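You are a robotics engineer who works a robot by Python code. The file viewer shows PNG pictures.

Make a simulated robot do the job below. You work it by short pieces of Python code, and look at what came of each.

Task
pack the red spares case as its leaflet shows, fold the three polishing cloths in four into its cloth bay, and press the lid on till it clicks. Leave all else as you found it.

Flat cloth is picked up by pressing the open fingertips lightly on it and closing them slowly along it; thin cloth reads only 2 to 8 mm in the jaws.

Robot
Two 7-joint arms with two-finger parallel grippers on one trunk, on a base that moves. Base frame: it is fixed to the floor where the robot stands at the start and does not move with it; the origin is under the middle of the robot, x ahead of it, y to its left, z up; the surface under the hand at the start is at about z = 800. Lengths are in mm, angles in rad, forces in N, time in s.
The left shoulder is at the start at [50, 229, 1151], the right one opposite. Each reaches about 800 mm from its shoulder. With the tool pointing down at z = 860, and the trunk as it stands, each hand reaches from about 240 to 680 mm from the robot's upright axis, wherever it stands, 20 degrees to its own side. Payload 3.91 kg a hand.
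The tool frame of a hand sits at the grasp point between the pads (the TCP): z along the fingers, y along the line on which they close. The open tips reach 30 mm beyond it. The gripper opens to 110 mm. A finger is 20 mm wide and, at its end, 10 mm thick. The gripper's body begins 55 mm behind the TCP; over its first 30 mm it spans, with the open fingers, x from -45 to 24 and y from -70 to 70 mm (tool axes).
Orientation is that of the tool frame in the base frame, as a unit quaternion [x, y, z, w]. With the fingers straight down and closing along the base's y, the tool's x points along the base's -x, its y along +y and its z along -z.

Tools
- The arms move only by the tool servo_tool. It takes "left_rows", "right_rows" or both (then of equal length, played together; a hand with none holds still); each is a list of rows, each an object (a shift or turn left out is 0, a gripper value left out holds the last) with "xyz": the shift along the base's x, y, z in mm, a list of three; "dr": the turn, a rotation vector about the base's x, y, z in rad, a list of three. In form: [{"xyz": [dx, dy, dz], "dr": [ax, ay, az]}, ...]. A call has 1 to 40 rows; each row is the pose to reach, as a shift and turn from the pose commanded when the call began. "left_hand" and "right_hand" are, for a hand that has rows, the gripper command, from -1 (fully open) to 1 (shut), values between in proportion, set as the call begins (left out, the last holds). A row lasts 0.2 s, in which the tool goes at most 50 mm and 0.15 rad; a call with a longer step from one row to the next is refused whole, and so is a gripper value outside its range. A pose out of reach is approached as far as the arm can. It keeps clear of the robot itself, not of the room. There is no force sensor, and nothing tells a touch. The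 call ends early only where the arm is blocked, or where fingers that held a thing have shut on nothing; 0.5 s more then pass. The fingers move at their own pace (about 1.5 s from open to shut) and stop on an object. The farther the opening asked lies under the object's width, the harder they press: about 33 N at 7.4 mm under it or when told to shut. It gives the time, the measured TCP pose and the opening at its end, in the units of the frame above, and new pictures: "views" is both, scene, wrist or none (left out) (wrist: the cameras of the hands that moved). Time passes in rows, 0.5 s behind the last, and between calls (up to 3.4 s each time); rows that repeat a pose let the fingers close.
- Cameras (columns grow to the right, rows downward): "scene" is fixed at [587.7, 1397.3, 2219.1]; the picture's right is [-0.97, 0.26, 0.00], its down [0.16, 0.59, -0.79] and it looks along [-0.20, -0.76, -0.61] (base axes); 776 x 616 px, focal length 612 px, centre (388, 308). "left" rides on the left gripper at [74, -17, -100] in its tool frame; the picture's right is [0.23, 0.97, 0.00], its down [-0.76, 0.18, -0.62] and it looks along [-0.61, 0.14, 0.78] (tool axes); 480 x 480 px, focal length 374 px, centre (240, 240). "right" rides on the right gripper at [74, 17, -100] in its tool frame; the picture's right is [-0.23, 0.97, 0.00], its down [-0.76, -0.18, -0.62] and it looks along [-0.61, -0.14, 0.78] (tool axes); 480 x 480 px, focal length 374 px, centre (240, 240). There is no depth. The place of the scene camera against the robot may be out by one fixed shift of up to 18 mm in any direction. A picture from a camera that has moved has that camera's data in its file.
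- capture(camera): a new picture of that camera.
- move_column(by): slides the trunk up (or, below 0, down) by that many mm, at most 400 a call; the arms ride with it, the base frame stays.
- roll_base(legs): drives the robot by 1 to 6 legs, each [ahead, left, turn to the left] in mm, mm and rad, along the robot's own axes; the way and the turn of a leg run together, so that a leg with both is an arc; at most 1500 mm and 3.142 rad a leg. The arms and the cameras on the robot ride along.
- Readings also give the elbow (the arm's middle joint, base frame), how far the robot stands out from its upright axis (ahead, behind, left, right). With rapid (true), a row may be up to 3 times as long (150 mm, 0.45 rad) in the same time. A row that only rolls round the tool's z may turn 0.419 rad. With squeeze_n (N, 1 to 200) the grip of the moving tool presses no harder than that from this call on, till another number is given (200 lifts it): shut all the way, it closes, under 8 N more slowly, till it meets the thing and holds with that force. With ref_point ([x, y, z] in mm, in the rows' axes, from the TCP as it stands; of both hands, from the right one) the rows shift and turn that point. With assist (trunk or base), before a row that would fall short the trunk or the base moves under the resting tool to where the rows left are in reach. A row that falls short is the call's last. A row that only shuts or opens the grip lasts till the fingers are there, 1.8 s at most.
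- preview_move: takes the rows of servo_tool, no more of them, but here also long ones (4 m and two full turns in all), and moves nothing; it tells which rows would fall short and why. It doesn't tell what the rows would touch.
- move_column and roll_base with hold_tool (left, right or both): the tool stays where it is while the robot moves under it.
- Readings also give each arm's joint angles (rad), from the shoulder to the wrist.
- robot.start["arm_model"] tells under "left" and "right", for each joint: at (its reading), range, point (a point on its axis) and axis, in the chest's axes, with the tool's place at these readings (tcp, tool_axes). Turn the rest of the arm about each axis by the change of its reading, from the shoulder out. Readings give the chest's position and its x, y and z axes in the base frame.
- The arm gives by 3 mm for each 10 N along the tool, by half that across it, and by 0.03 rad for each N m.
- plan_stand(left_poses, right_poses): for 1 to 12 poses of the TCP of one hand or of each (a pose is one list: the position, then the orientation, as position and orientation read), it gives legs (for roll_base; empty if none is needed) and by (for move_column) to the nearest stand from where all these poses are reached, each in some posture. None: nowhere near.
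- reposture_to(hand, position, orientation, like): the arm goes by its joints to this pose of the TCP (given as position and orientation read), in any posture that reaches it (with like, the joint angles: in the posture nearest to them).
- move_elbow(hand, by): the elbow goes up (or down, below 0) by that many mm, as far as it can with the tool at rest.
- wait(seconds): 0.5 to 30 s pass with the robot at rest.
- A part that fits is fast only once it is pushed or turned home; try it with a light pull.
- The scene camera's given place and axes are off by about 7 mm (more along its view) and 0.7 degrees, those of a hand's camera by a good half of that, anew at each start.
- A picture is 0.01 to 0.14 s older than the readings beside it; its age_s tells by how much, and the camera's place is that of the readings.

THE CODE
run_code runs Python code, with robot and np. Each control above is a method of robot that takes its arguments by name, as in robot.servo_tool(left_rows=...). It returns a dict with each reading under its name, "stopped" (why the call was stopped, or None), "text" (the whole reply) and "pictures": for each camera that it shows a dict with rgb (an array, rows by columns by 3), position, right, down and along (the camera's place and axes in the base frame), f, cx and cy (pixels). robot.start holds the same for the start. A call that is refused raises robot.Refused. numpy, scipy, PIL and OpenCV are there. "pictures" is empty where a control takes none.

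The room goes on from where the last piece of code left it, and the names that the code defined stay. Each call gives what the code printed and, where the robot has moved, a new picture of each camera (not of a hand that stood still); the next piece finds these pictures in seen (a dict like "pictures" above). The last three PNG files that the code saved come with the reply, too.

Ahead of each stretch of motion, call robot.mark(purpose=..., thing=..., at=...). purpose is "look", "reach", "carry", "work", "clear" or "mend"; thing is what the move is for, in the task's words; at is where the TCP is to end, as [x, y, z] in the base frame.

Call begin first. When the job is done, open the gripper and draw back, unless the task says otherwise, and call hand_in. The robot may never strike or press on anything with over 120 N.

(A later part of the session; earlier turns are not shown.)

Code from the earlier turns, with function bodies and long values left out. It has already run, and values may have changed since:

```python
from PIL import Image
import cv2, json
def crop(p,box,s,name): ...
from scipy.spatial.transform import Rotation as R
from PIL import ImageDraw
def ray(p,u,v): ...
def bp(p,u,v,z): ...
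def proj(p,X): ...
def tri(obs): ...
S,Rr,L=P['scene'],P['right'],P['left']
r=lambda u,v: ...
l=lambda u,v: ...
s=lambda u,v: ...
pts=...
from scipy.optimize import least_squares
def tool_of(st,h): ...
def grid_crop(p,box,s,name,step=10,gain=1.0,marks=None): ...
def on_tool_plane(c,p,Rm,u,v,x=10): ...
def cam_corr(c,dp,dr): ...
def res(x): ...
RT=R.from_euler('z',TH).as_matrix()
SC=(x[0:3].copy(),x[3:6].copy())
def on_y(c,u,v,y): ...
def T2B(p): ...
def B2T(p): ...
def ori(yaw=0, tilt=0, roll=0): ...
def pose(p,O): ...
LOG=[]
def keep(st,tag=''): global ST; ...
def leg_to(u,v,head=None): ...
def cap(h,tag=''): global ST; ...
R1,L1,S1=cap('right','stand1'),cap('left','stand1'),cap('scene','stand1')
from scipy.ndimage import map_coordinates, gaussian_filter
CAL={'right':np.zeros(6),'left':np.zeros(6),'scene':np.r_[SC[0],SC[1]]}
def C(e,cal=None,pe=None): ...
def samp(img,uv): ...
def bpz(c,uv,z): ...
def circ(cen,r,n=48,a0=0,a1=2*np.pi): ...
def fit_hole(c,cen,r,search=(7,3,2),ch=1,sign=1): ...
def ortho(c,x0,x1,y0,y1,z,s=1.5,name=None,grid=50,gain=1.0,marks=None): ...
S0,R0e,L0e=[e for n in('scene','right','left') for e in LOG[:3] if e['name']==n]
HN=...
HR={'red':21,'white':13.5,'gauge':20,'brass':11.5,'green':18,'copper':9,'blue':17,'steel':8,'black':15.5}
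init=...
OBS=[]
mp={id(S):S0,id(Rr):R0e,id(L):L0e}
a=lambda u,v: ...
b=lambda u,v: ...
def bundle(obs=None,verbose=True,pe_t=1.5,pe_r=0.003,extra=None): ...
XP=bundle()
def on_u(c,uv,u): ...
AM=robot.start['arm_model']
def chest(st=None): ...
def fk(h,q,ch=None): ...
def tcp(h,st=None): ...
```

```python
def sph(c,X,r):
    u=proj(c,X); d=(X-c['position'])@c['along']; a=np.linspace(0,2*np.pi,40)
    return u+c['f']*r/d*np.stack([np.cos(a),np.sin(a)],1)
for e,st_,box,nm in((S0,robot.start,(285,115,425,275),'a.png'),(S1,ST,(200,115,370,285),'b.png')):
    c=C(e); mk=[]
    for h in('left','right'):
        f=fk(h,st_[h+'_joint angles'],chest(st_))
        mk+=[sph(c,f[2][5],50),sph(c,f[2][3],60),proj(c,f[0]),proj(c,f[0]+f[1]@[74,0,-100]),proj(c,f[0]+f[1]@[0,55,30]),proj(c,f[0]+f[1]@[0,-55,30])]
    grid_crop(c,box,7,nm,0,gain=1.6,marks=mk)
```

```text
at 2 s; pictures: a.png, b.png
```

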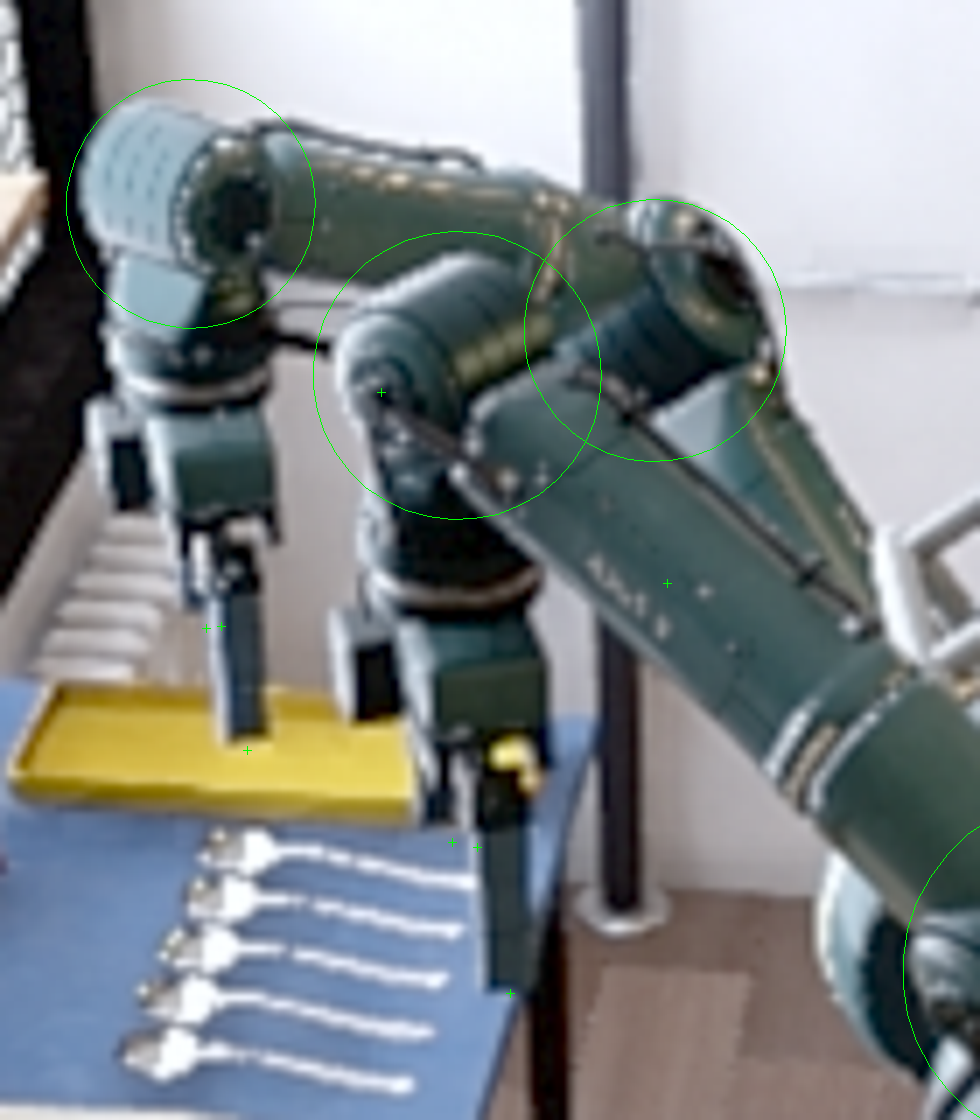

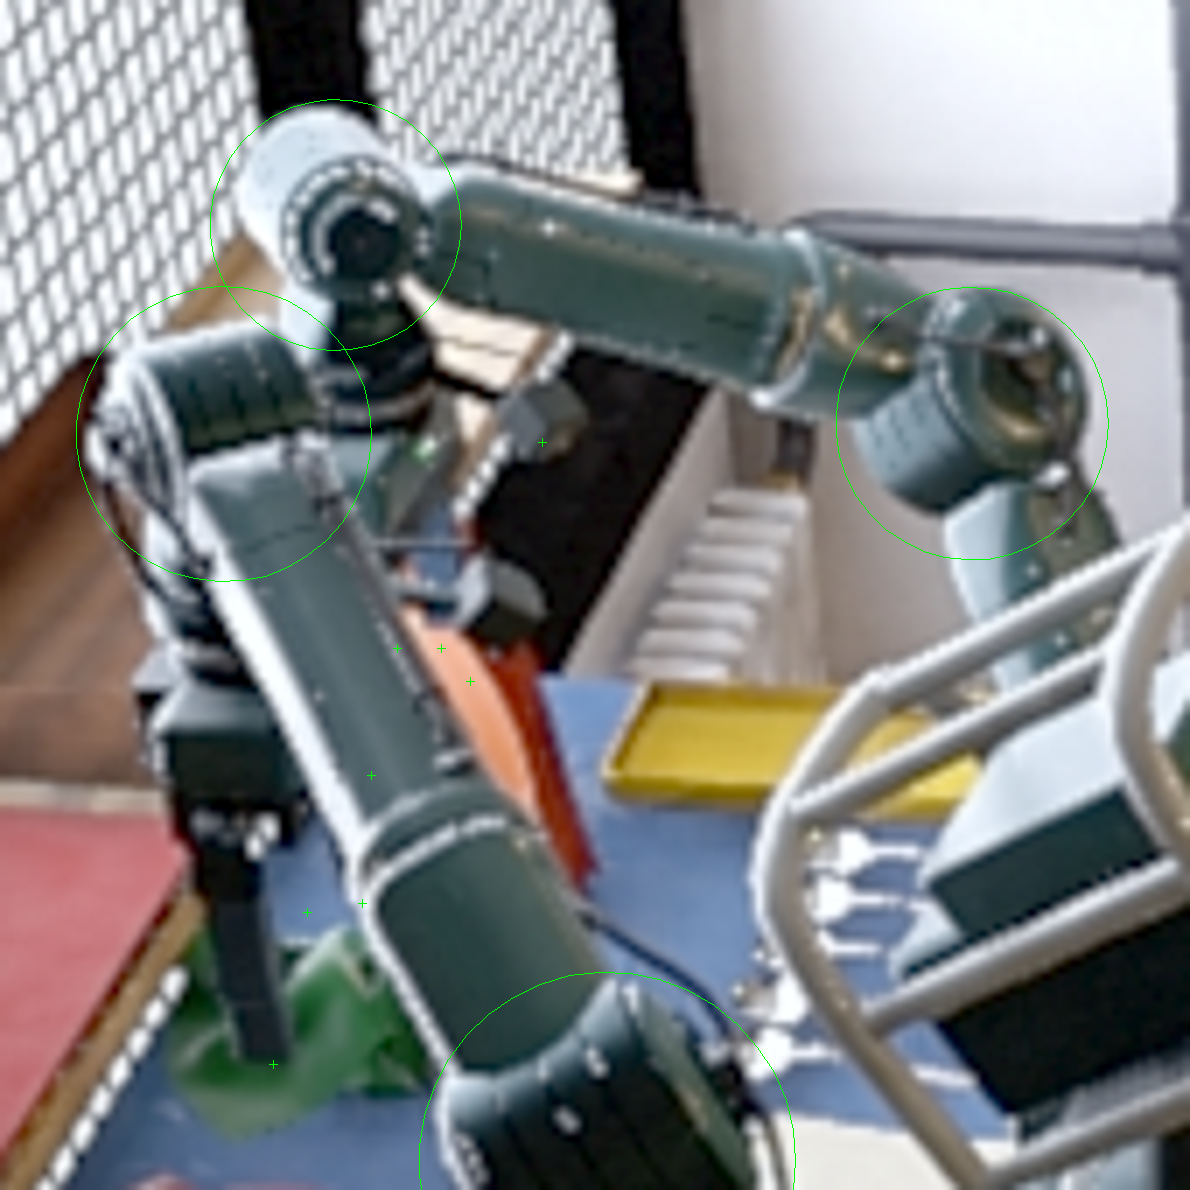

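```python
ZT=810.5
CMD={h:tcp(h) for h in('left','right')}
def orth(M):
    U_,_,Vt=np.linalg.svd(M); return U_@Vt
def rv(M): return R.from_matrix(M).as_rotvec()
def lerp(a,b,t): return a[0]+(b[0]-a[0])*t, R.from_rotvec(rv(b[1]@a[1].T)*t).as_matrix()@a[1]
def dense(wps,blend=0.4):
    # waypoints (p,R[,speed mm/row]) -> finely sampled path with rounded corners
    W=[(np.array(w[0],float),w[1]) for w in wps]; sp=[w[2] if len(w)>2 else 45 for w in wps]
    ln=[max(np.linalg.norm(W[i+1][0]-W[i][0]),300*np.linalg.norm(rv(W[i+1][1]@W[i][1].T)),1e-6) for i in range(len(W)-1)]
    out=[];V=[];t0=0
    for i in range(len(W)-1):
        last=i==len(W)-2
        if last: t1=1
        else:
            b=min(blend*min(ln[i],ln[i+1]),wps[i+1][3] if len(wps[i+1])>3 else 80); t1=1-b/ln[i]
        for t in np.linspace(t0,t1,24,endpoint=last): out.append(lerp(W[i],W[i+1],t)); V.append(sp[i+1])
        if not last:
            t0=b/ln[i+1]; A=lerp(W[i],W[i+1],t1); B=lerp(W[i+1],W[i+2],t0)
            for t in np.linspace(0,1,16,endpoint=False): out.append(lerp(lerp(A,W[i+1],t),lerp(W[i+1],B,t),t)); V.append(sp[i+1]*(1-t)+sp[i+2]*t)
    return out,np.array(V,float)
def timing(D,V,acc=14.):
    ds=np.array([max(np.linalg.norm(b[0]-a[0]),330*np.linalg.norm(rv(b[1]@a[1].T)),1e-6) for a,b in zip(D,D[1:])])
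    v=V.copy(); v[0]=min(v[0],6); v[-1]=min(v[-1],4)
    for i in range(len(ds)): v[i+1]=min(v[i+1],np.sqrt(v[i]**2+2*acc*ds[i]))
    for i in range(len(ds)-1,-1,-1): v[i]=min(v[i],np.sqrt(v[i+1]**2+2*acc*ds[i]))
    return np.r_[0,np.cumsum(2*ds/(v[1:]+v[:-1]))]
def plan(h,wps,n=None,start=None,acc=14.,blend=0.4):
    D,V=dense([CMD[h] if start is None else start]+list(wps),blend); T=timing(D,V,acc)
    n=max(int(np.ceil(T[-1])),1) if n is None else n
    out=[]
    for t in np.linspace(0,T[-1],n+1)[1:]:
        x=np.interp(t,T,np.arange(len(D))); i=min(int(x),len(D)-2); out.append(lerp(D[i],D[i+1],x-i))
    return out
def rows_of(h,poses):
    p0,R0_=CMD[h]
    return [dict(xyz=[float(a) for a in RT@(p-p0)],dr=[float(a) for a in RT@rv(Q@R0_.T)]) for p,Q in poses]
def g_of(mm): return float(np.clip(1-mm/55.,-1,1))
def status(hs=('left','right')):
    for h in hs:
        p,Q=tcp(h); print(h,'t',ST['time_s'],'at',p.round(1),'err',(p-CMD[h][0]).round(1),np.degrees(rv(Q@CMD[h][1].T)).round(1),'open',ST[h+'_opening'],'elbow',B2T(ST[h+'_elbow']).round(0),'q',np.round(ST[h+'_joint angles'],2))
def play(left=None,right=None,lg=None,rg=None,quiet=False,**kw):
    global ST
    ps={h:list(p) for h,p in(('left',left),('right',right)) if p is not None}
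    n=max(len(p) for p in ps.values())
    for h in ps: ps[h]+= [ps[h][-1]]*(n-len(ps[h]))
    for i in range(0,n,40):
        a={h+'_rows':rows_of(h,p[i:i+40]) for h,p in ps.items()}
        if lg is not None: a['left_hand']=g_of(lg)
        if rg is not None: a['right_hand']=g_of(rg)
        ST=robot.servo_tool(**a,**kw)
        for h,p in ps.items(): CMD[h]=p[i:i+40][-1]
        if ST['stopped']:
            print('STOPPED',ST['stopped']); print(ST['text']); status(ps); raise RuntimeError('stopped')
    if not quiet: status(ps)
    return ST
def mark(purpose,thing,p): robot.mark(purpose=purpose,thing=thing,at=[float(a) for a in T2B(p)])
def prev(left=None,right=None):
    a={}
    for h,p in(('left',left),('right',right)):
        if p is not None:
            k=int(np.ceil(len(p)/40)); a[h+'_rows']=rows_of(h,p[::-1][::k][::-1])
    r_=robot.preview_move(**a); print(r_['text']); return r_
def ik(h,pose_,q,ch=None,it=30):
    q=np.array(q,float); lo,hi=np.array(AM[h]['range']).T
    for _ in range(it):
        p,Q,Pj,Ax=fk(h,q,ch); e=np.r_[pose_[0]-p,200*rv(pose_[1]@orth(Q).T)]
        if np.linalg.norm(e)<0.3: break
        J=np.vstack([np.cross(Ax,p-Pj).T,200*Ax.T]); dq=J.T@np.linalg.solve(J@J.T+25*np.eye(6),e)
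        q=np.clip(q+dq*min(1,0.3/np.abs(dq).max()),lo,hi)
    return q,np.linalg.norm(e)
BOX={'table':([440,-1100,700],[1000,700,ZT]),'shelf':([775,-1100,1146],[1010,705,1180]),'leaflet':([785,255,1170],[1010,720,1450]),
'wF':([612,-144,ZT],[620,252,878.5]),'wB':([816.5,-144,ZT],[825,252,878.5]),'wR':([612,-144,ZT],[825,-136,878.5]),'wL':([612,243,ZT],[825,252,878.5]),
'div':([620,50,ZT],[817,57,853]),'insert':([620,-136,ZT],[817,50,839]),'floor':([620,57,ZT],[817,243,820])}
PART={k:dict(p=XP[k][:2].copy(),top=XP[k][2],r=HR[k]-1.7) for k in HN}
def boxpts(lo,hi,st=6):
    g=[np.linspace(a,b,max(2,int(np.ceil((b-a)/st))+1)) for a,b in zip(lo,hi)]
    X=np.stack(np.meshgrid(*g,indexing='ij'),-1).reshape(-1,3); return X[((X==lo)|(X==hi)).any(1)]
TIP=27.
def hand_model(h,op):
    o=op/2; s_=17 if h=='right' else -17
    f=np.vstack([boxpts([-10,o,-3],[10,o+9.5,TIP],5),boxpts([-10,o,-55],[10,o+14.5,-3],7)]); f=np.vstack([f,f*[1,-1,1]])
    return {'finger':(f,0),'body':(boxpts([-45,-70,-85],[24,70,-55],10),0),'cam':(np.array([[80,s_,-108.]]),26),'neck':(np.array([[0,0,-z] for z in(110,130,150.)]),42),'wrist':(np.array([[0,0,-190.]]),42)}
def clear(h,poses,op,held=None,skip=(),top=5,show=True):
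    M=hand_model(h,op); 
    if held is not None: M['held']=(held,0)
    best={}
    for i,(p,Q) in enumerate(poses):
        for n_,(X,r_) in M.items():
            Wd=p+X@Q.T
            for b_,(lo,hi) in BOX.items():
                if b_ in skip: continue
                d=np.maximum(np.array(lo)-Wd,Wd-np.array(hi)); dd=(np.linalg.norm(np.maximum(d,0),axis=1)+np.minimum(d.max(1),0)).min()-r_
                if dd<best.get((n_,b_),(1e9,))[0]: best[(n_,b_)]=(dd,i)
            for b_,q in PART.items():
                if b_ in skip: continue
                d=np.stack([np.linalg.norm(Wd[:,:2]-q['p'],axis=1)-q['r'],Wd[:,2]-q['top']],1); dd=(np.linalg.norm(np.maximum(d,0),axis=1)+np.minimum(d.max(1),0)).min()-r_
                if dd<best.get((n_,b_),(1e9,))[0]: best[(n_,b_)]=(dd,i)
    o=sorted(best.items(),key=lambda kv:kv[1][0])[:top]
    if show: print(len(poses),'rows; clear:',', '.join(f'{k[0]}-{k[1]} {v[0]:.0f}@{v[1]}' for k,v in o))
    return o[0][1][0]
GP=np.array([0,0,17.])
def at(pt,yaw=0,tilt=0,sp=45,b=80,roll=0,gp=None):
    Q=ori(yaw,tilt,roll); return (np.array(pt,float)-Q@(GP if gp is None else np.array(gp,float)),Q,sp,b)
g=PART['gauge']
pa=plan('right',[at([640,40,1150],5,8),at([g['p'][0]-15,g['p'][1]-7,g['top']+62],25,20)])
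clear('right',pa,60); r_=prev(right=pa); print(r_.keys())
ortho(C(L1),720,1000,220,700,835,2.5,'a.png',gain=1.4)
```

```text
16 rows; clear: finger-wL 22@14, body-shelf 33@9, wrist-shelf 35@13, finger-wB 36@14, neck-shelf 40@12
right hand would fall short: row 8, 9, 10, 11, 12, 13, 14, 15, 16 (row 8: joint 1, 2 at its end (1 is at the shoulder); short by 6.0 mm and 0.0 rad; another posture of the arm reaches the last pose; with assist the robot looks for a place from which the rows are in reach)
dict_keys(['stopped', 'text', 'right hand would fall short', 'pictures'])
at 2 s; pictures: scene, a.png
```

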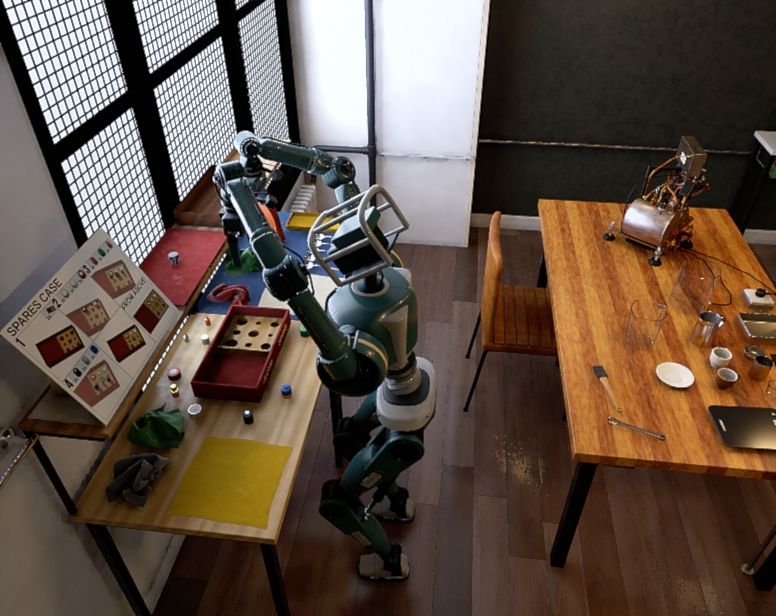

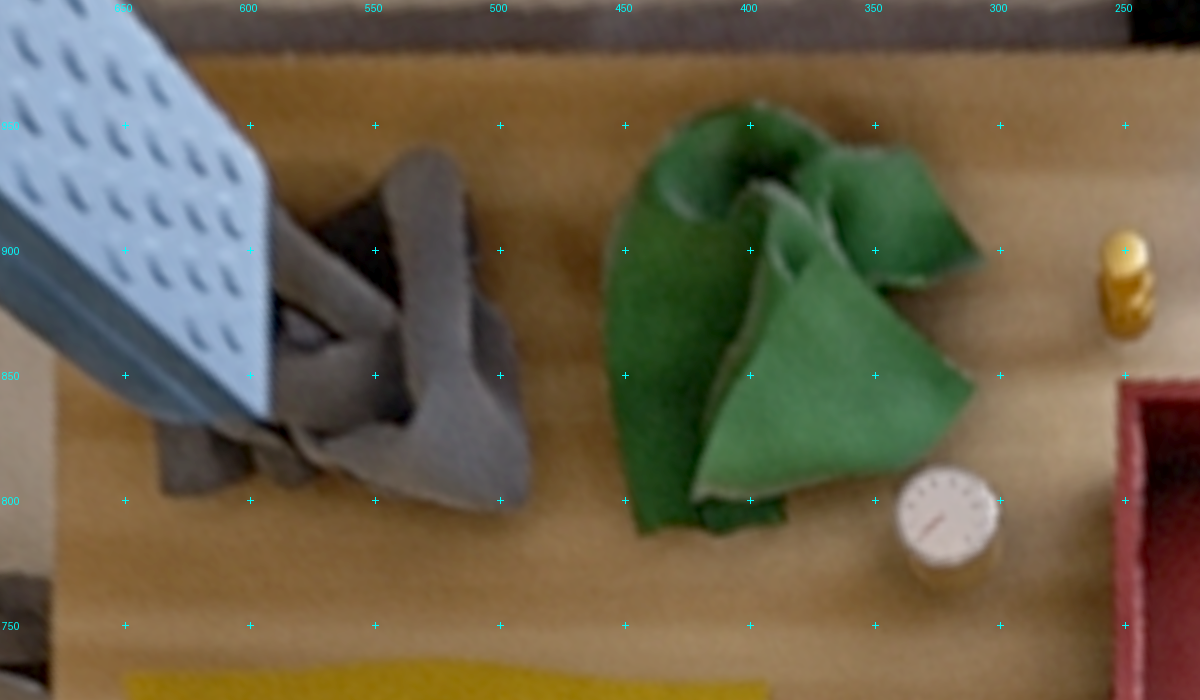

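```python
rng=np.random.default_rng(0)
def sols(h,pose_,n=150,ch=None):
    lo,hi=np.array(AM[h]['range']).T; out=[]
    for _ in range(n):
        q=rng.uniform(lo,hi); q[0]=rng.uniform(0,2); q[1]=rng.uniform(0,1.4)
        q,e=ik(h,pose_,q,ch,60)
        if e<1: out.append(q)
    return np.array(out)
q0=np.array(ST['right_joint angles'])
def jpath(h,q0,q1,n=11):
    return [fk(h,q0+(q1-q0)*t) for t in np.linspace(0,1,n)]
for tgt in ([560,0,1050],[520,-180,1080]):
    po=at(tgt,5,10); Q=sols('right',po,100)
    rows=[]
    for q in Q:
        F=jpath('right',q0,q); X=np.array([f[0] for f in F]); d=X[-1]-X[0]; d/=np.linalg.norm(d)
        dev=np.linalg.norm(np.cross(X-X[0],d),axis=1).max()
        rows.append((dev,q,F[-1][2][3],X[5],X[:,0].max()))
    rows.sort(key=lambda r:r[0])
    for r_ in rows[:14]: print(round(r_[0]),r_[1].round(2),r_[2].round(0),r_[3].round(0),round(r_[4]))
    print()
```

```text
40 [-0.98  2.09  1.37  2.39  1.83 -1.52  1.23] [ 430. -289. 1243.] [ 632.  -28. 1182.] 645
42 [-0.77  2.12  1.14  2.39  1.87 -1.41  1.2 ] [ 417. -283. 1273.] [ 634.  -33. 1189.] 645
42 [-0.39  2.3   0.7   2.39  2.02 -1.13  1.08] [ 382. -251. 1347.] [ 639.  -31. 1202.] 647
42 [-0.53  2.21  0.86  2.39  1.95 -1.25  1.14] [ 397. -268. 1316.] [ 637.  -34. 1198.] 646
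44 [-0.17  2.57  0.42  2.39  2.24 -0.86  0.88] [ 348. -192. 1409.] [ 642.  -10. 1206.] 649
44 [-0.17  2.57  0.42  2.39  2.24 -0.86  0.88] [ 348. -192. 1409.] [ 642.  -10. 1206.] 649
44 [-0.17  2.57  0.42  2.39  2.24 -0.86  0.88] [ 348. -192. 1409.] [ 642.  -10. 1206.] 649
44 [-0.17  2.57  0.42  2.39  2.24 -0.86  0.88] [ 348. -192. 1409.] [ 642.  -10. 1206.] 649
220 [-1.15  2.08  1.56  2.39 -1.34  1.61 -1.89] [ 440. -290. 1220.] [ 760.  126. 1400.] 828
220 [-1.15  2.08  1.56  2.39 -1.34  1.61 -1.89] [ 440. -290. 1220.] [ 760.  126. 1400.] 828
242 [ 1.31  0.91 -0.83  2.39  1.67 -2.01  1.32] [ 484. -265. 1112.] [ 539. -251. 1162.] 637
242 [ 1.31  0.91 -0.83  2.39  1.67 -2.01  1.32] [ 484. -265. 1112.] [ 539. -251. 1162.] 637
242 [ 1.31  0.91 -0.83  2.39  1.67 -2.01  1.32] [ 484. -265. 1112.] [ 539. -251. 1162.] 637
242 [ 1.31  0.91 -0.83  2.39  1.67 -2.01  1.32] [ 484. -265. 1112.] [ 539. -251. 1162.] 637

35 [-1.04  1.45  1.63  2.3   1.83 -1.89  0.58] [ 270. -341. 1143.] [ 605. -125. 1200.] 637
37 [-1.15  1.45  1.73  2.3   1.84 -1.88  0.57] [ 268. -340. 1146.] [ 607. -119. 1196.] 638
37 [-1.15  1.45  1.73  2.3   1.84 -1.88  0.57] [ 268. -340. 1146.] [ 607. -119. 1196.] 638
37 [-1.15  1.45  1.73  2.3   1.84 -1.88  0.57] [ 268. -340. 1146.] [ 607. -119. 1196.] 638
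42 [ 0.39  2.56 -0.42  2.31  2.38 -0.98  0.06] [ 205. -209. 1393.] [ 617. -125. 1234.] 639
52 [ 0.48  2.4  -0.38  2.3   2.24 -1.11  0.2 ] [ 200. -247. 1358.] [ 607. -145. 1244.] 637
58 [-0.25  1.41  0.9   2.3   1.79 -2.01  0.61] [ 290. -339. 1115.] [ 578. -172. 1226.] 637
63 [ 0.55  2.28 -0.37  2.3   2.15 -1.22  0.28] [ 200. -272. 1328.] [ 598. -160. 1250.] 637
89 [ 0.72  2.04 -0.39  2.31  2.01 -1.44  0.41] [ 212. -311. 1264.] [ 575. -191. 1258.] 637
112 [ 0.9   1.89 -0.48  2.3   1.94 -1.6   0.48] [ 228. -328. 1221.] [ 555. -215. 1260.] 637
165 [ 1.56  1.72 -1.02  2.3   1.86 -1.82  0.55] [ 258. -340. 1162.] [ 501. -269. 1257.] 637
165 [ 1.56  1.72 -1.02  2.3   1.86 -1.82  0.55] [ 258. -340. 1162.] [ 501. -270. 1257.] 637
183 [-0.28  1.41  0.93  2.3  -1.34  2.   -2.54] [ 289. -339. 1116.] [ 716.  -65. 1496.] 794
184 [ 0.46  2.43 -0.39  2.3  -0.88  1.08 -2.97] [ 200. -239. 1365.] [ 773. -117. 1451.] 778
at 2 s; pictures: none, as the robot has not moved
```

```python
def swivel(h,pose_,q,ch=None,steps=25,d=0.08):
    out=[]
    for sg in(1,-1):
        qq,e=ik(h,pose_,q,ch,80); n0=None
        if e>1: continue
        for _ in range(steps):
            p,Q,Pj,Ax=fk(h,qq,ch); J=np.vstack([np.cross(Ax,p-Pj).T,200*Ax.T]); n_=np.linalg.svd(J)[2][-1]
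            if n0 is None: n_=n_*sg*np.sign(n_[2])
            elif n_@n0<0: n_=-n_
            n0=n_; q2,e=ik(h,pose_,qq+d*n_,ch,20)
            if e>1 or np.linalg.norm(q2-qq)<0.01: break
            qq=q2; out.append(qq)
    return out
for tgt in ([600,-100,1000],[600,0,1000],[650,0,980],[620,-150,1020],[560,-150,1000]):
    po=at(tgt,10,15); rows=[]
    for q in swivel('right',po,[1.5,0.8,-1.1,1.9,1.7,-1.8,1.2]):
        F=jpath('right',q0,q); X=np.array([f[0] for f in F]); d=X[-1]-X[0]; d/=np.linalg.norm(d)
        dev=np.linalg.norm(np.cross(X-X[0],d),axis=1).max()
        rows.append((dev,q,F[-1][2][3],X[5],X[:,0].max()))
    rows.sort(key=lambda r:r[1][0]); print(tgt)
    for r_ in rows[::4]: print(round(r_[0]),r_[1].round(2),r_[2].round(0),r_[3].round(0),round(r_[4]))
```

```text
[600, -100, 1000]
200 [ 0.55  1.03 -0.16  2.32  1.31 -2.01  0.66] [ 388. -293. 1023.] [ 563. -271. 1167.] 637
195 [ 0.62  1.17 -0.3   2.32  1.39 -1.86  0.7 ] [ 376. -313. 1060.] [ 570. -265. 1176.] 637
197 [ 0.78  1.29 -0.5   2.32  1.44 -1.73  0.72] [ 365. -325. 1096.] [ 572. -266. 1182.] 637
206 [ 0.97  1.36 -0.73  2.32  1.48 -1.64  0.73] [ 359. -330. 1120.] [ 567. -274. 1186.] 637
218 [ 1.18  1.4  -0.96  2.32  1.5  -1.59  0.73] [ 356. -332. 1135.] [ 560. -284. 1186.] 637
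232 [ 1.45  1.42 -1.25  2.32  1.52 -1.54  0.74] [ 353. -333. 1150.] [ 549. -298. 1183.] 637
243 [ 1.67  1.42 -1.48  2.32  1.53 -1.5   0.74] [ 351. -334. 1160.] [ 541. -308. 1179.] 637
256 [ 1.89  1.42 -1.71  2.32  1.55 -1.47  0.74] [ 349. -334. 1169.] [ 533. -316. 1172.] 637
268 [ 2.1   1.41 -1.94  2.32  1.56 -1.44  0.74] [ 348. -333. 1179.] [ 527. -323. 1162.] 637
277 [ 2.32  1.4  -2.17  2.32  1.58 -1.39  0.74] [ 346. -332. 1191.] [ 524. -327. 1151.] 637
283 [ 2.53  1.36 -2.4   2.32  1.6  -1.34  0.74] [ 343. -330. 1206.] [ 526. -328. 1138.] 637
[600, 0, 1000]
267 [ 0.96  0.85 -0.68  2.36  1.3  -2.01  1.04] [ 471. -253. 1042.] [ 554. -277. 1129.] 637
264 [ 1.1   0.94 -0.84  2.36  1.36 -1.88  1.07] [ 466. -270. 1074.] [ 557. -276. 1135.] 637
265 [ 1.28  1.01 -1.05  2.36  1.41 -1.76  1.1 ] [ 460. -283. 1110.] [ 560. -277. 1139.] 637
268 [ 1.53  1.06 -1.32  2.36  1.47 -1.62  1.12] [ 454. -291. 1149.] [ 561. -280. 1140.] 637
275 [ 1.73  1.08 -1.55  2.36  1.51 -1.52  1.13] [ 448. -293. 1178.] [ 563. -282. 1137.] 637
280 [ 1.93  1.07 -1.77  2.36  1.54 -1.42  1.13] [ 443. -291. 1207.] [ 567. -282. 1132.] 637
284 [ 2.13  1.04 -1.99  2.36  1.58 -1.31  1.13] [ 437. -287. 1237.] [ 574. -278. 1125.] 637
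284 [ 2.32  0.98 -2.2   2.36  1.63 -1.19  1.13] [ 430. -277. 1270.] [ 585. -269. 1117.] 637
278 [ 2.5   0.89 -2.4   2.36  1.69 -1.05  1.11] [ 422. -261. 1307.] [ 603. -251. 1109.] 645
[650, 0, 980]
298 [ 0.89  0.75 -0.65  2.19  1.12 -2.01  0.86] [ 478. -231. 1015.] [ 565. -304. 1114.] 646
293 [ 1.03  0.86 -0.83  2.19  1.22 -1.87  0.93] [ 476. -254. 1053.] [ 569. -302. 1122.] 646
292 [ 1.2   0.94 -1.04  2.19  1.3  -1.74  0.97] [ 474. -268. 1090.] [ 572. -302. 1127.] 646
293 [ 1.44  0.99 -1.31  2.19  1.37 -1.59  1.  ] [ 471. -278. 1131.] [ 574. -304. 1127.] 649
295 [ 1.63  1.01 -1.54  2.19  1.42 -1.48  1.02] [ 468. -280. 1163.] [ 577. -304. 1124.] 652
300 [ 1.83  1.   -1.76  2.19  1.47 -1.38  1.04] [ 465. -279. 1194.] [ 581. -303. 1118.] 655
303 [ 2.02  0.97 -1.98  2.19  1.53 -1.26  1.04] [ 462. -274. 1227.] [ 589. -298. 1110.] 660
302 [ 2.2   0.91 -2.19  2.19  1.59 -1.14  1.05] [ 458. -263. 1262.] [ 602. -287. 1100.] 667
296 [ 2.36  0.81 -2.39  2.19  1.66 -0.99  1.04] [ 453. -245. 1299.] [ 620. -268. 1090.] 674
[620, -150, 1020]
182 [ 0.53  1.08 -0.05  2.18  1.34 -2.01  0.48] [ 378. -303. 1036.] [ 568. -279. 1193.] 637
174 [ 0.59  1.26 -0.2   2.18  1.44 -1.83  0.51] [ 358. -324. 1080.] [ 578. -270. 1202.] 637
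177 [ 0.74  1.38 -0.41  2.18  1.5  -1.7   0.53] [ 346. -332. 1113.] [ 579. -271. 1208.] 637
188 [ 0.93  1.43 -0.64  2.18  1.54 -1.64  0.53] [ 340. -335. 1132.] [ 572. -280. 1211.] 637
202 [ 1.15  1.46 -0.87  2.18  1.56 -1.6   0.53] [ 336. -336. 1143.] [ 562. -292. 1211.] 637
219 [ 1.42  1.48 -1.16  2.18  1.57 -1.56  0.53] [ 334. -337. 1152.] [ 549. -308. 1208.] 637
232 [ 1.64  1.48 -1.39  2.18  1.58 -1.54  0.53] [ 333. -337. 1158.] [ 537. -320. 1204.] 637
245 [ 1.86  1.49 -1.62  2.18  1.59 -1.52  0.53] [ 331. -337. 1164.] [ 527. -330. 1197.] 637
258 [ 2.08  1.48 -1.85  2.18  1.6  -1.5   0.53] [ 330. -337. 1169.] [ 518. -340. 1188.] 637
270 [ 2.3   1.47 -2.09  2.18  1.61 -1.48  0.53] [ 328. -337. 1176.] [ 510. -347. 1176.] 637
279 [ 2.52  1.46 -2.32  2.18  1.63 -1.45  0.53] [ 327. -336. 1184.] [ 506. -351. 1163.] 637
[560, -150, 1000]
74 [ 0.12  2.4  -0.34  2.39  2.02 -0.66  0.33] [ 279. -245. 1376.] [ 659. -134. 1183.] 665
84 [ 0.21  2.22 -0.33  2.39  1.88 -0.83  0.43] [ 267. -280. 1335.] [ 648. -159. 1193.] 656
99 [ 0.33  2.04 -0.35  2.39  1.77 -1.03  0.49] [ 261. -310. 1285.] [ 631. -185. 1200.] 645
120 [ 0.5   1.88 -0.43  2.39  1.69 -1.2   0.53] [ 261. -328. 1236.] [ 611. -212. 1206.] 638
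144 [ 0.72  1.78 -0.59  2.39  1.64 -1.32  0.54] [ 264. -336. 1203.] [ 591. -237. 1209.] 637
165 [ 0.95  1.73 -0.79  2.39  1.62 -1.39  0.54] [ 267. -339. 1183.] [ 572. -258. 1211.] 637
185 [ 1.18  1.7  -1.    2.39  1.6  -1.43  0.54] [ 269. -340. 1170.] [ 555. -276. 1212.] 637
207 [ 1.47  1.68 -1.28  2.39  1.59 -1.47  0.54] [ 271. -341. 1159.] [ 534. -297. 1209.] 637
223 [ 1.71  1.68 -1.49  2.39  1.58 -1.5   0.54] [ 273. -341. 1151.] [ 517. -311. 1206.] 637
237 [ 1.94  1.68 -1.71  2.39  1.57 -1.53  0.54] [ 274. -341. 1144.] [ 501. -324. 1200.] 637
254 [ 2.17  1.69 -1.93  2.39  1.56 -1.55  0.54] [ 276. -340. 1136.] [ 485. -336. 1193.] 637
271 [ 2.4   1.7  -2.15  2.39  1.55 -1.59  0.54] [ 278. -340. 1126.] [ 468. -346. 1184.] 637
288 [ 2.63  1.73 -2.36  2.39  1.53 -1.63  0.54] [ 282. -339. 1114.] [ 450. -355. 1175.] 637
at 2 s; pictures: none, as the robot has not moved
```

```python
pre=at([g['p'][0]-15,g['p'][1]-7,g['top']+62],25,20)
for via in ([at([620,-150,1020],5,10)],[at([640,-220,1020],5,10)],[at([600,-280,1100],0,10),at([680,-150,960],5,15)],[at([680,-60,980],5,15)],[at([660,-200,1150],0,20),at([720,-150,940],0,20)]):
    pa=plan('right',via+[pre]); clear('right',pa,60); prev(right=pa)
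```

```text
21 rows; clear: finger-wL 16@19, finger-wB 31@19, wrist-shelf 39@20, finger-gauge 53@20, neck-shelf 57@17
right hand would fall short: row 15, 16, 17, 18, 19, 20, 21 (row 15: joint 1, 2 at its end (1 is at the shoulder); short by 38.0 mm and 0.035 rad; another posture of the arm reaches the last pose; with assist the robot looks for a place from which the rows are in reach)
22 rows; clear: finger-wL 15@20, finger-wB 30@20, wrist-shelf 39@21, finger-gauge 53@21, neck-shelf 55@17
right hand would fall short: row 16, 17, 18, 19, 20, 21, 22 (row 16: joint 1, 2 at its end (1 is at the shoulder); short by 30.0 mm and 0.017 rad; another posture of the arm reaches the last pose; with assist the robot looks for a place from which the rows are in reach)
25 rows; clear: finger-wL 13@22, finger-wB 28@22, wrist-shelf 39@24, finger-gauge 53@24, neck-shelf 60@22
right hand would fall short: row 19, 20, 21, 22, 23, 24, 25 (row 19: joint 1, 2 at its end (1 is at the shoulder); short by 44.0 mm and 0.035 rad; another posture of the arm reaches the last pose; with assist the robot looks for a place from which the rows are in reach)
19 rows; clear: finger-wL 16@16, finger-wB 30@17, wrist-shelf 39@18, finger-gauge 53@18, neck-shelf 57@15
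right hand would fall short: row 13, 14, 15, 16, 17, 18, 19 (row 13: joint 1, 2 at its end (1 is at the shoulder); short by 38.0 mm and 0.035 rad; another posture of the arm reaches the last pose; with assist the robot looks for a place from which the rows are in reach)
23 rows; clear: finger-wL 12@20, finger-wB 25@20, wrist-shelf 39@22, finger-wR 49@11, finger-gauge 53@22
right hand would fall short: row 16, 17, 18, 19, 20, 21, 22, 23 (row 16: joint 1, 2 at its end (1 is at the shoulder); short by 7.0 mm and 0.0 rad; another posture of the arm reaches the last pose; with assist the robot looks for a place from which the rows are in reach)
at 2 s; pictures: scene
```

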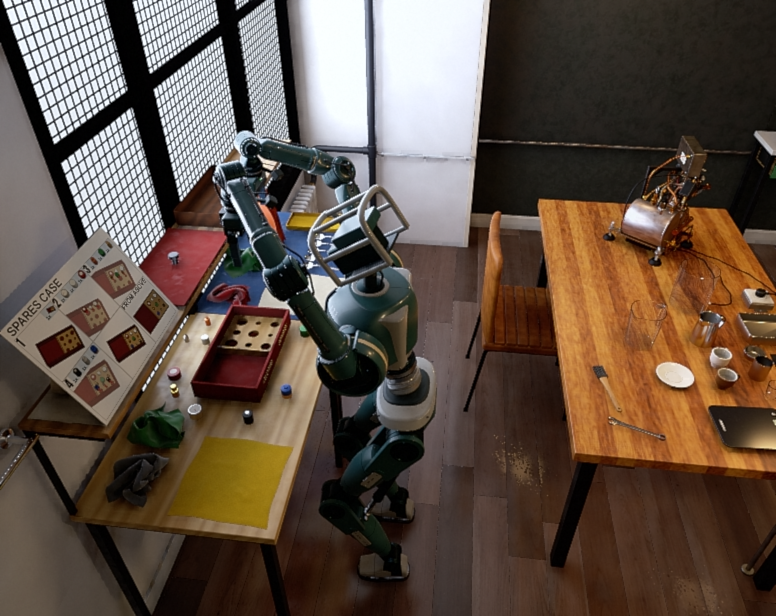

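```python
po=at([615,-150,1015],10,15)
q1,e=ik('right',po,[0.66,1.25,-0.28,2.2,1.44,-1.83,0.53]); print(q1.round(2),e)
F=jpath('right',q0,q1,15); clear('right',[(f[0],orth(f[1])) for f in F],110); print(np.array([f[0] for f in F]).round(0)[::2])
mark('reach','the gauge for the spares case',pre[0])
pp=pose(po[0],po[1])
ST=robot.reposture_to(hand='right',position=[float(a) for a in pp[:3]],orientation=[float(a) for a in pp[3:]],like=[float(a) for a in q1])
CMD['right']=(po[0],po[1]); status(); print(ST['stopped'],ST['chest position'])
R2=cap('right','rep')
pa=plan('right',[at([700,150,960],18,18),pre]); clear('right',pa,60); prev(right=pa)
```

```text
[ 0.57  1.33 -0.22  2.2   1.47 -1.75  0.52] 0.02089842955191097
15 rows; clear: finger-wF 125@14, finger-wR 131@14, body-shelf 132@14, neck-shelf 151@14, finger-shelf 157@5
[[ 637.  -41. 1340.]
 [ 624. -129. 1322.]
 [ 605. -202. 1285.]
 [ 588. -250. 1232.]
 [ 580. -269. 1171.]
 [ 584. -257. 1111.]
 [ 596. -215. 1062.]
 [ 611. -151. 1031.]]
left t 5.4 at [ 580.3  242.5 1388.1] err [-0.2  0.2  0.3] [0. 0. 0.] open 110.2 elbow [ 412.  445. 1433.] q [ 2.73  0.11 -1.97  1.01  2.68 -2.01  0.91]
right t 5.4 at [ 611.1 -150.6 1030.9] err [ 0.5  0.2 -0.5] [-0.1  0.2  0. ] open 110.2 elbow [ 347. -328. 1093.] q [ 0.57  1.32 -0.22  2.2   1.46 -1.76  0.52]
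None [288.3, 100.8, 1152.1]
14 rows; clear: finger-wL 18@12, finger-wB 33@12, wrist-shelf 39@13, finger-gauge 53@13, neck-shelf 59@11
every row is in reach
at 5 s; pictures: scene, right
```

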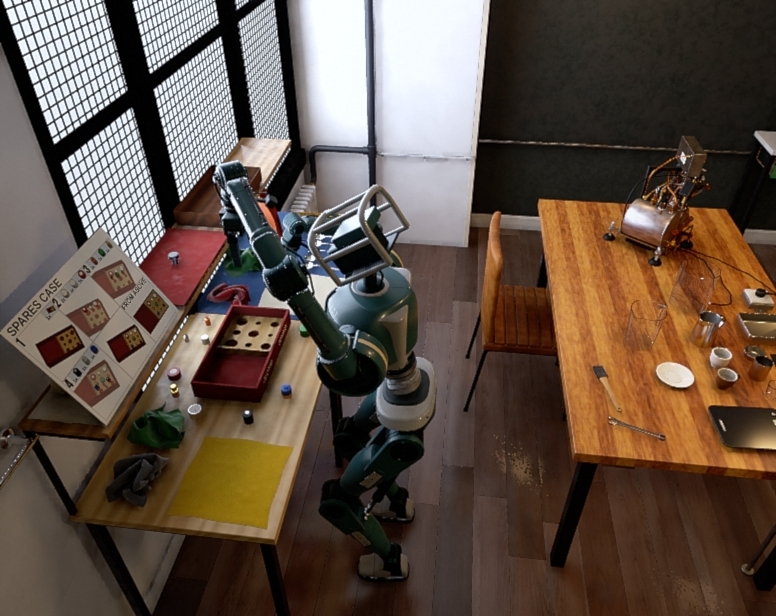

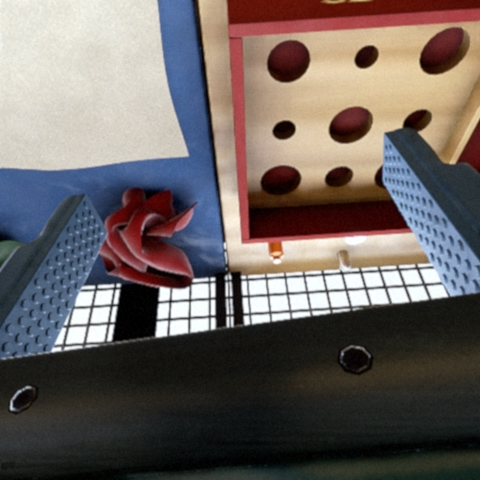

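```python
def add_holes(e,keys,search=(5,3,2)):
    c=C(e)
    for k in keys:
        f=fit_hole(c,XP['h_'+k],HR[k],search)
        if f is None: print(k,'none'); continue
        print(k,(f[0]-XP['h_'+k]).round(1),round(f[1],1),round(f[2],2),f[3])
        if f[2]<0.3: OBS.append((e,'h_'+k,proj(c,f[0]),0.3))
add_holes(R2,['black','steel','blue','copper','green','gauge','white'])
mark('reach','the gauge for the spares case',pre[0])
play(right=pa,rg=62)
R3=cap('right','pre gauge')
c=C(R3)
grid_crop(c,(100,40,400,340),4,'a.png',20,marks=[proj(c,circ([*g['p'],g['top']],g['r'])),proj(c,circ([*g['p'],ZT],g['r']))])
c=C(R2)
grid_crop(c,(220,10,480,270),5,'b.png',20,gain=1.5,marks=[proj(c,circ(XP['h_'+k]-[0,0,d],HR[k])) for k in HN for d in(0,10)])
```

```text
black [-2.  -5.3  0. ] 15.8 0.09 60
steel [-1.7 -5.9  0. ] 8.4 0.08 60
blue [-1.3 -6.8  0. ] 17.2 0.12 60
copper [-2.7 -5.4  0. ] 9.6 0.12 60
green [-2.2 -6.2  0. ] 18.6 0.12 60
gauge [-3.2 -5.6  0. ] 20.0 0.16 60
white none
right t 8.6 at [771.6 311.6 916. ] err [0.4 0.5 0.1] [-0.1  0.1 -0. ] open 62.3 elbow [ 575.   21. 1055.] q [ 1.23 -0.1  -1.24  1.14  0.88 -1.47  0.7 ]
at 9 s; pictures: scene, right, a.png, b.png
```

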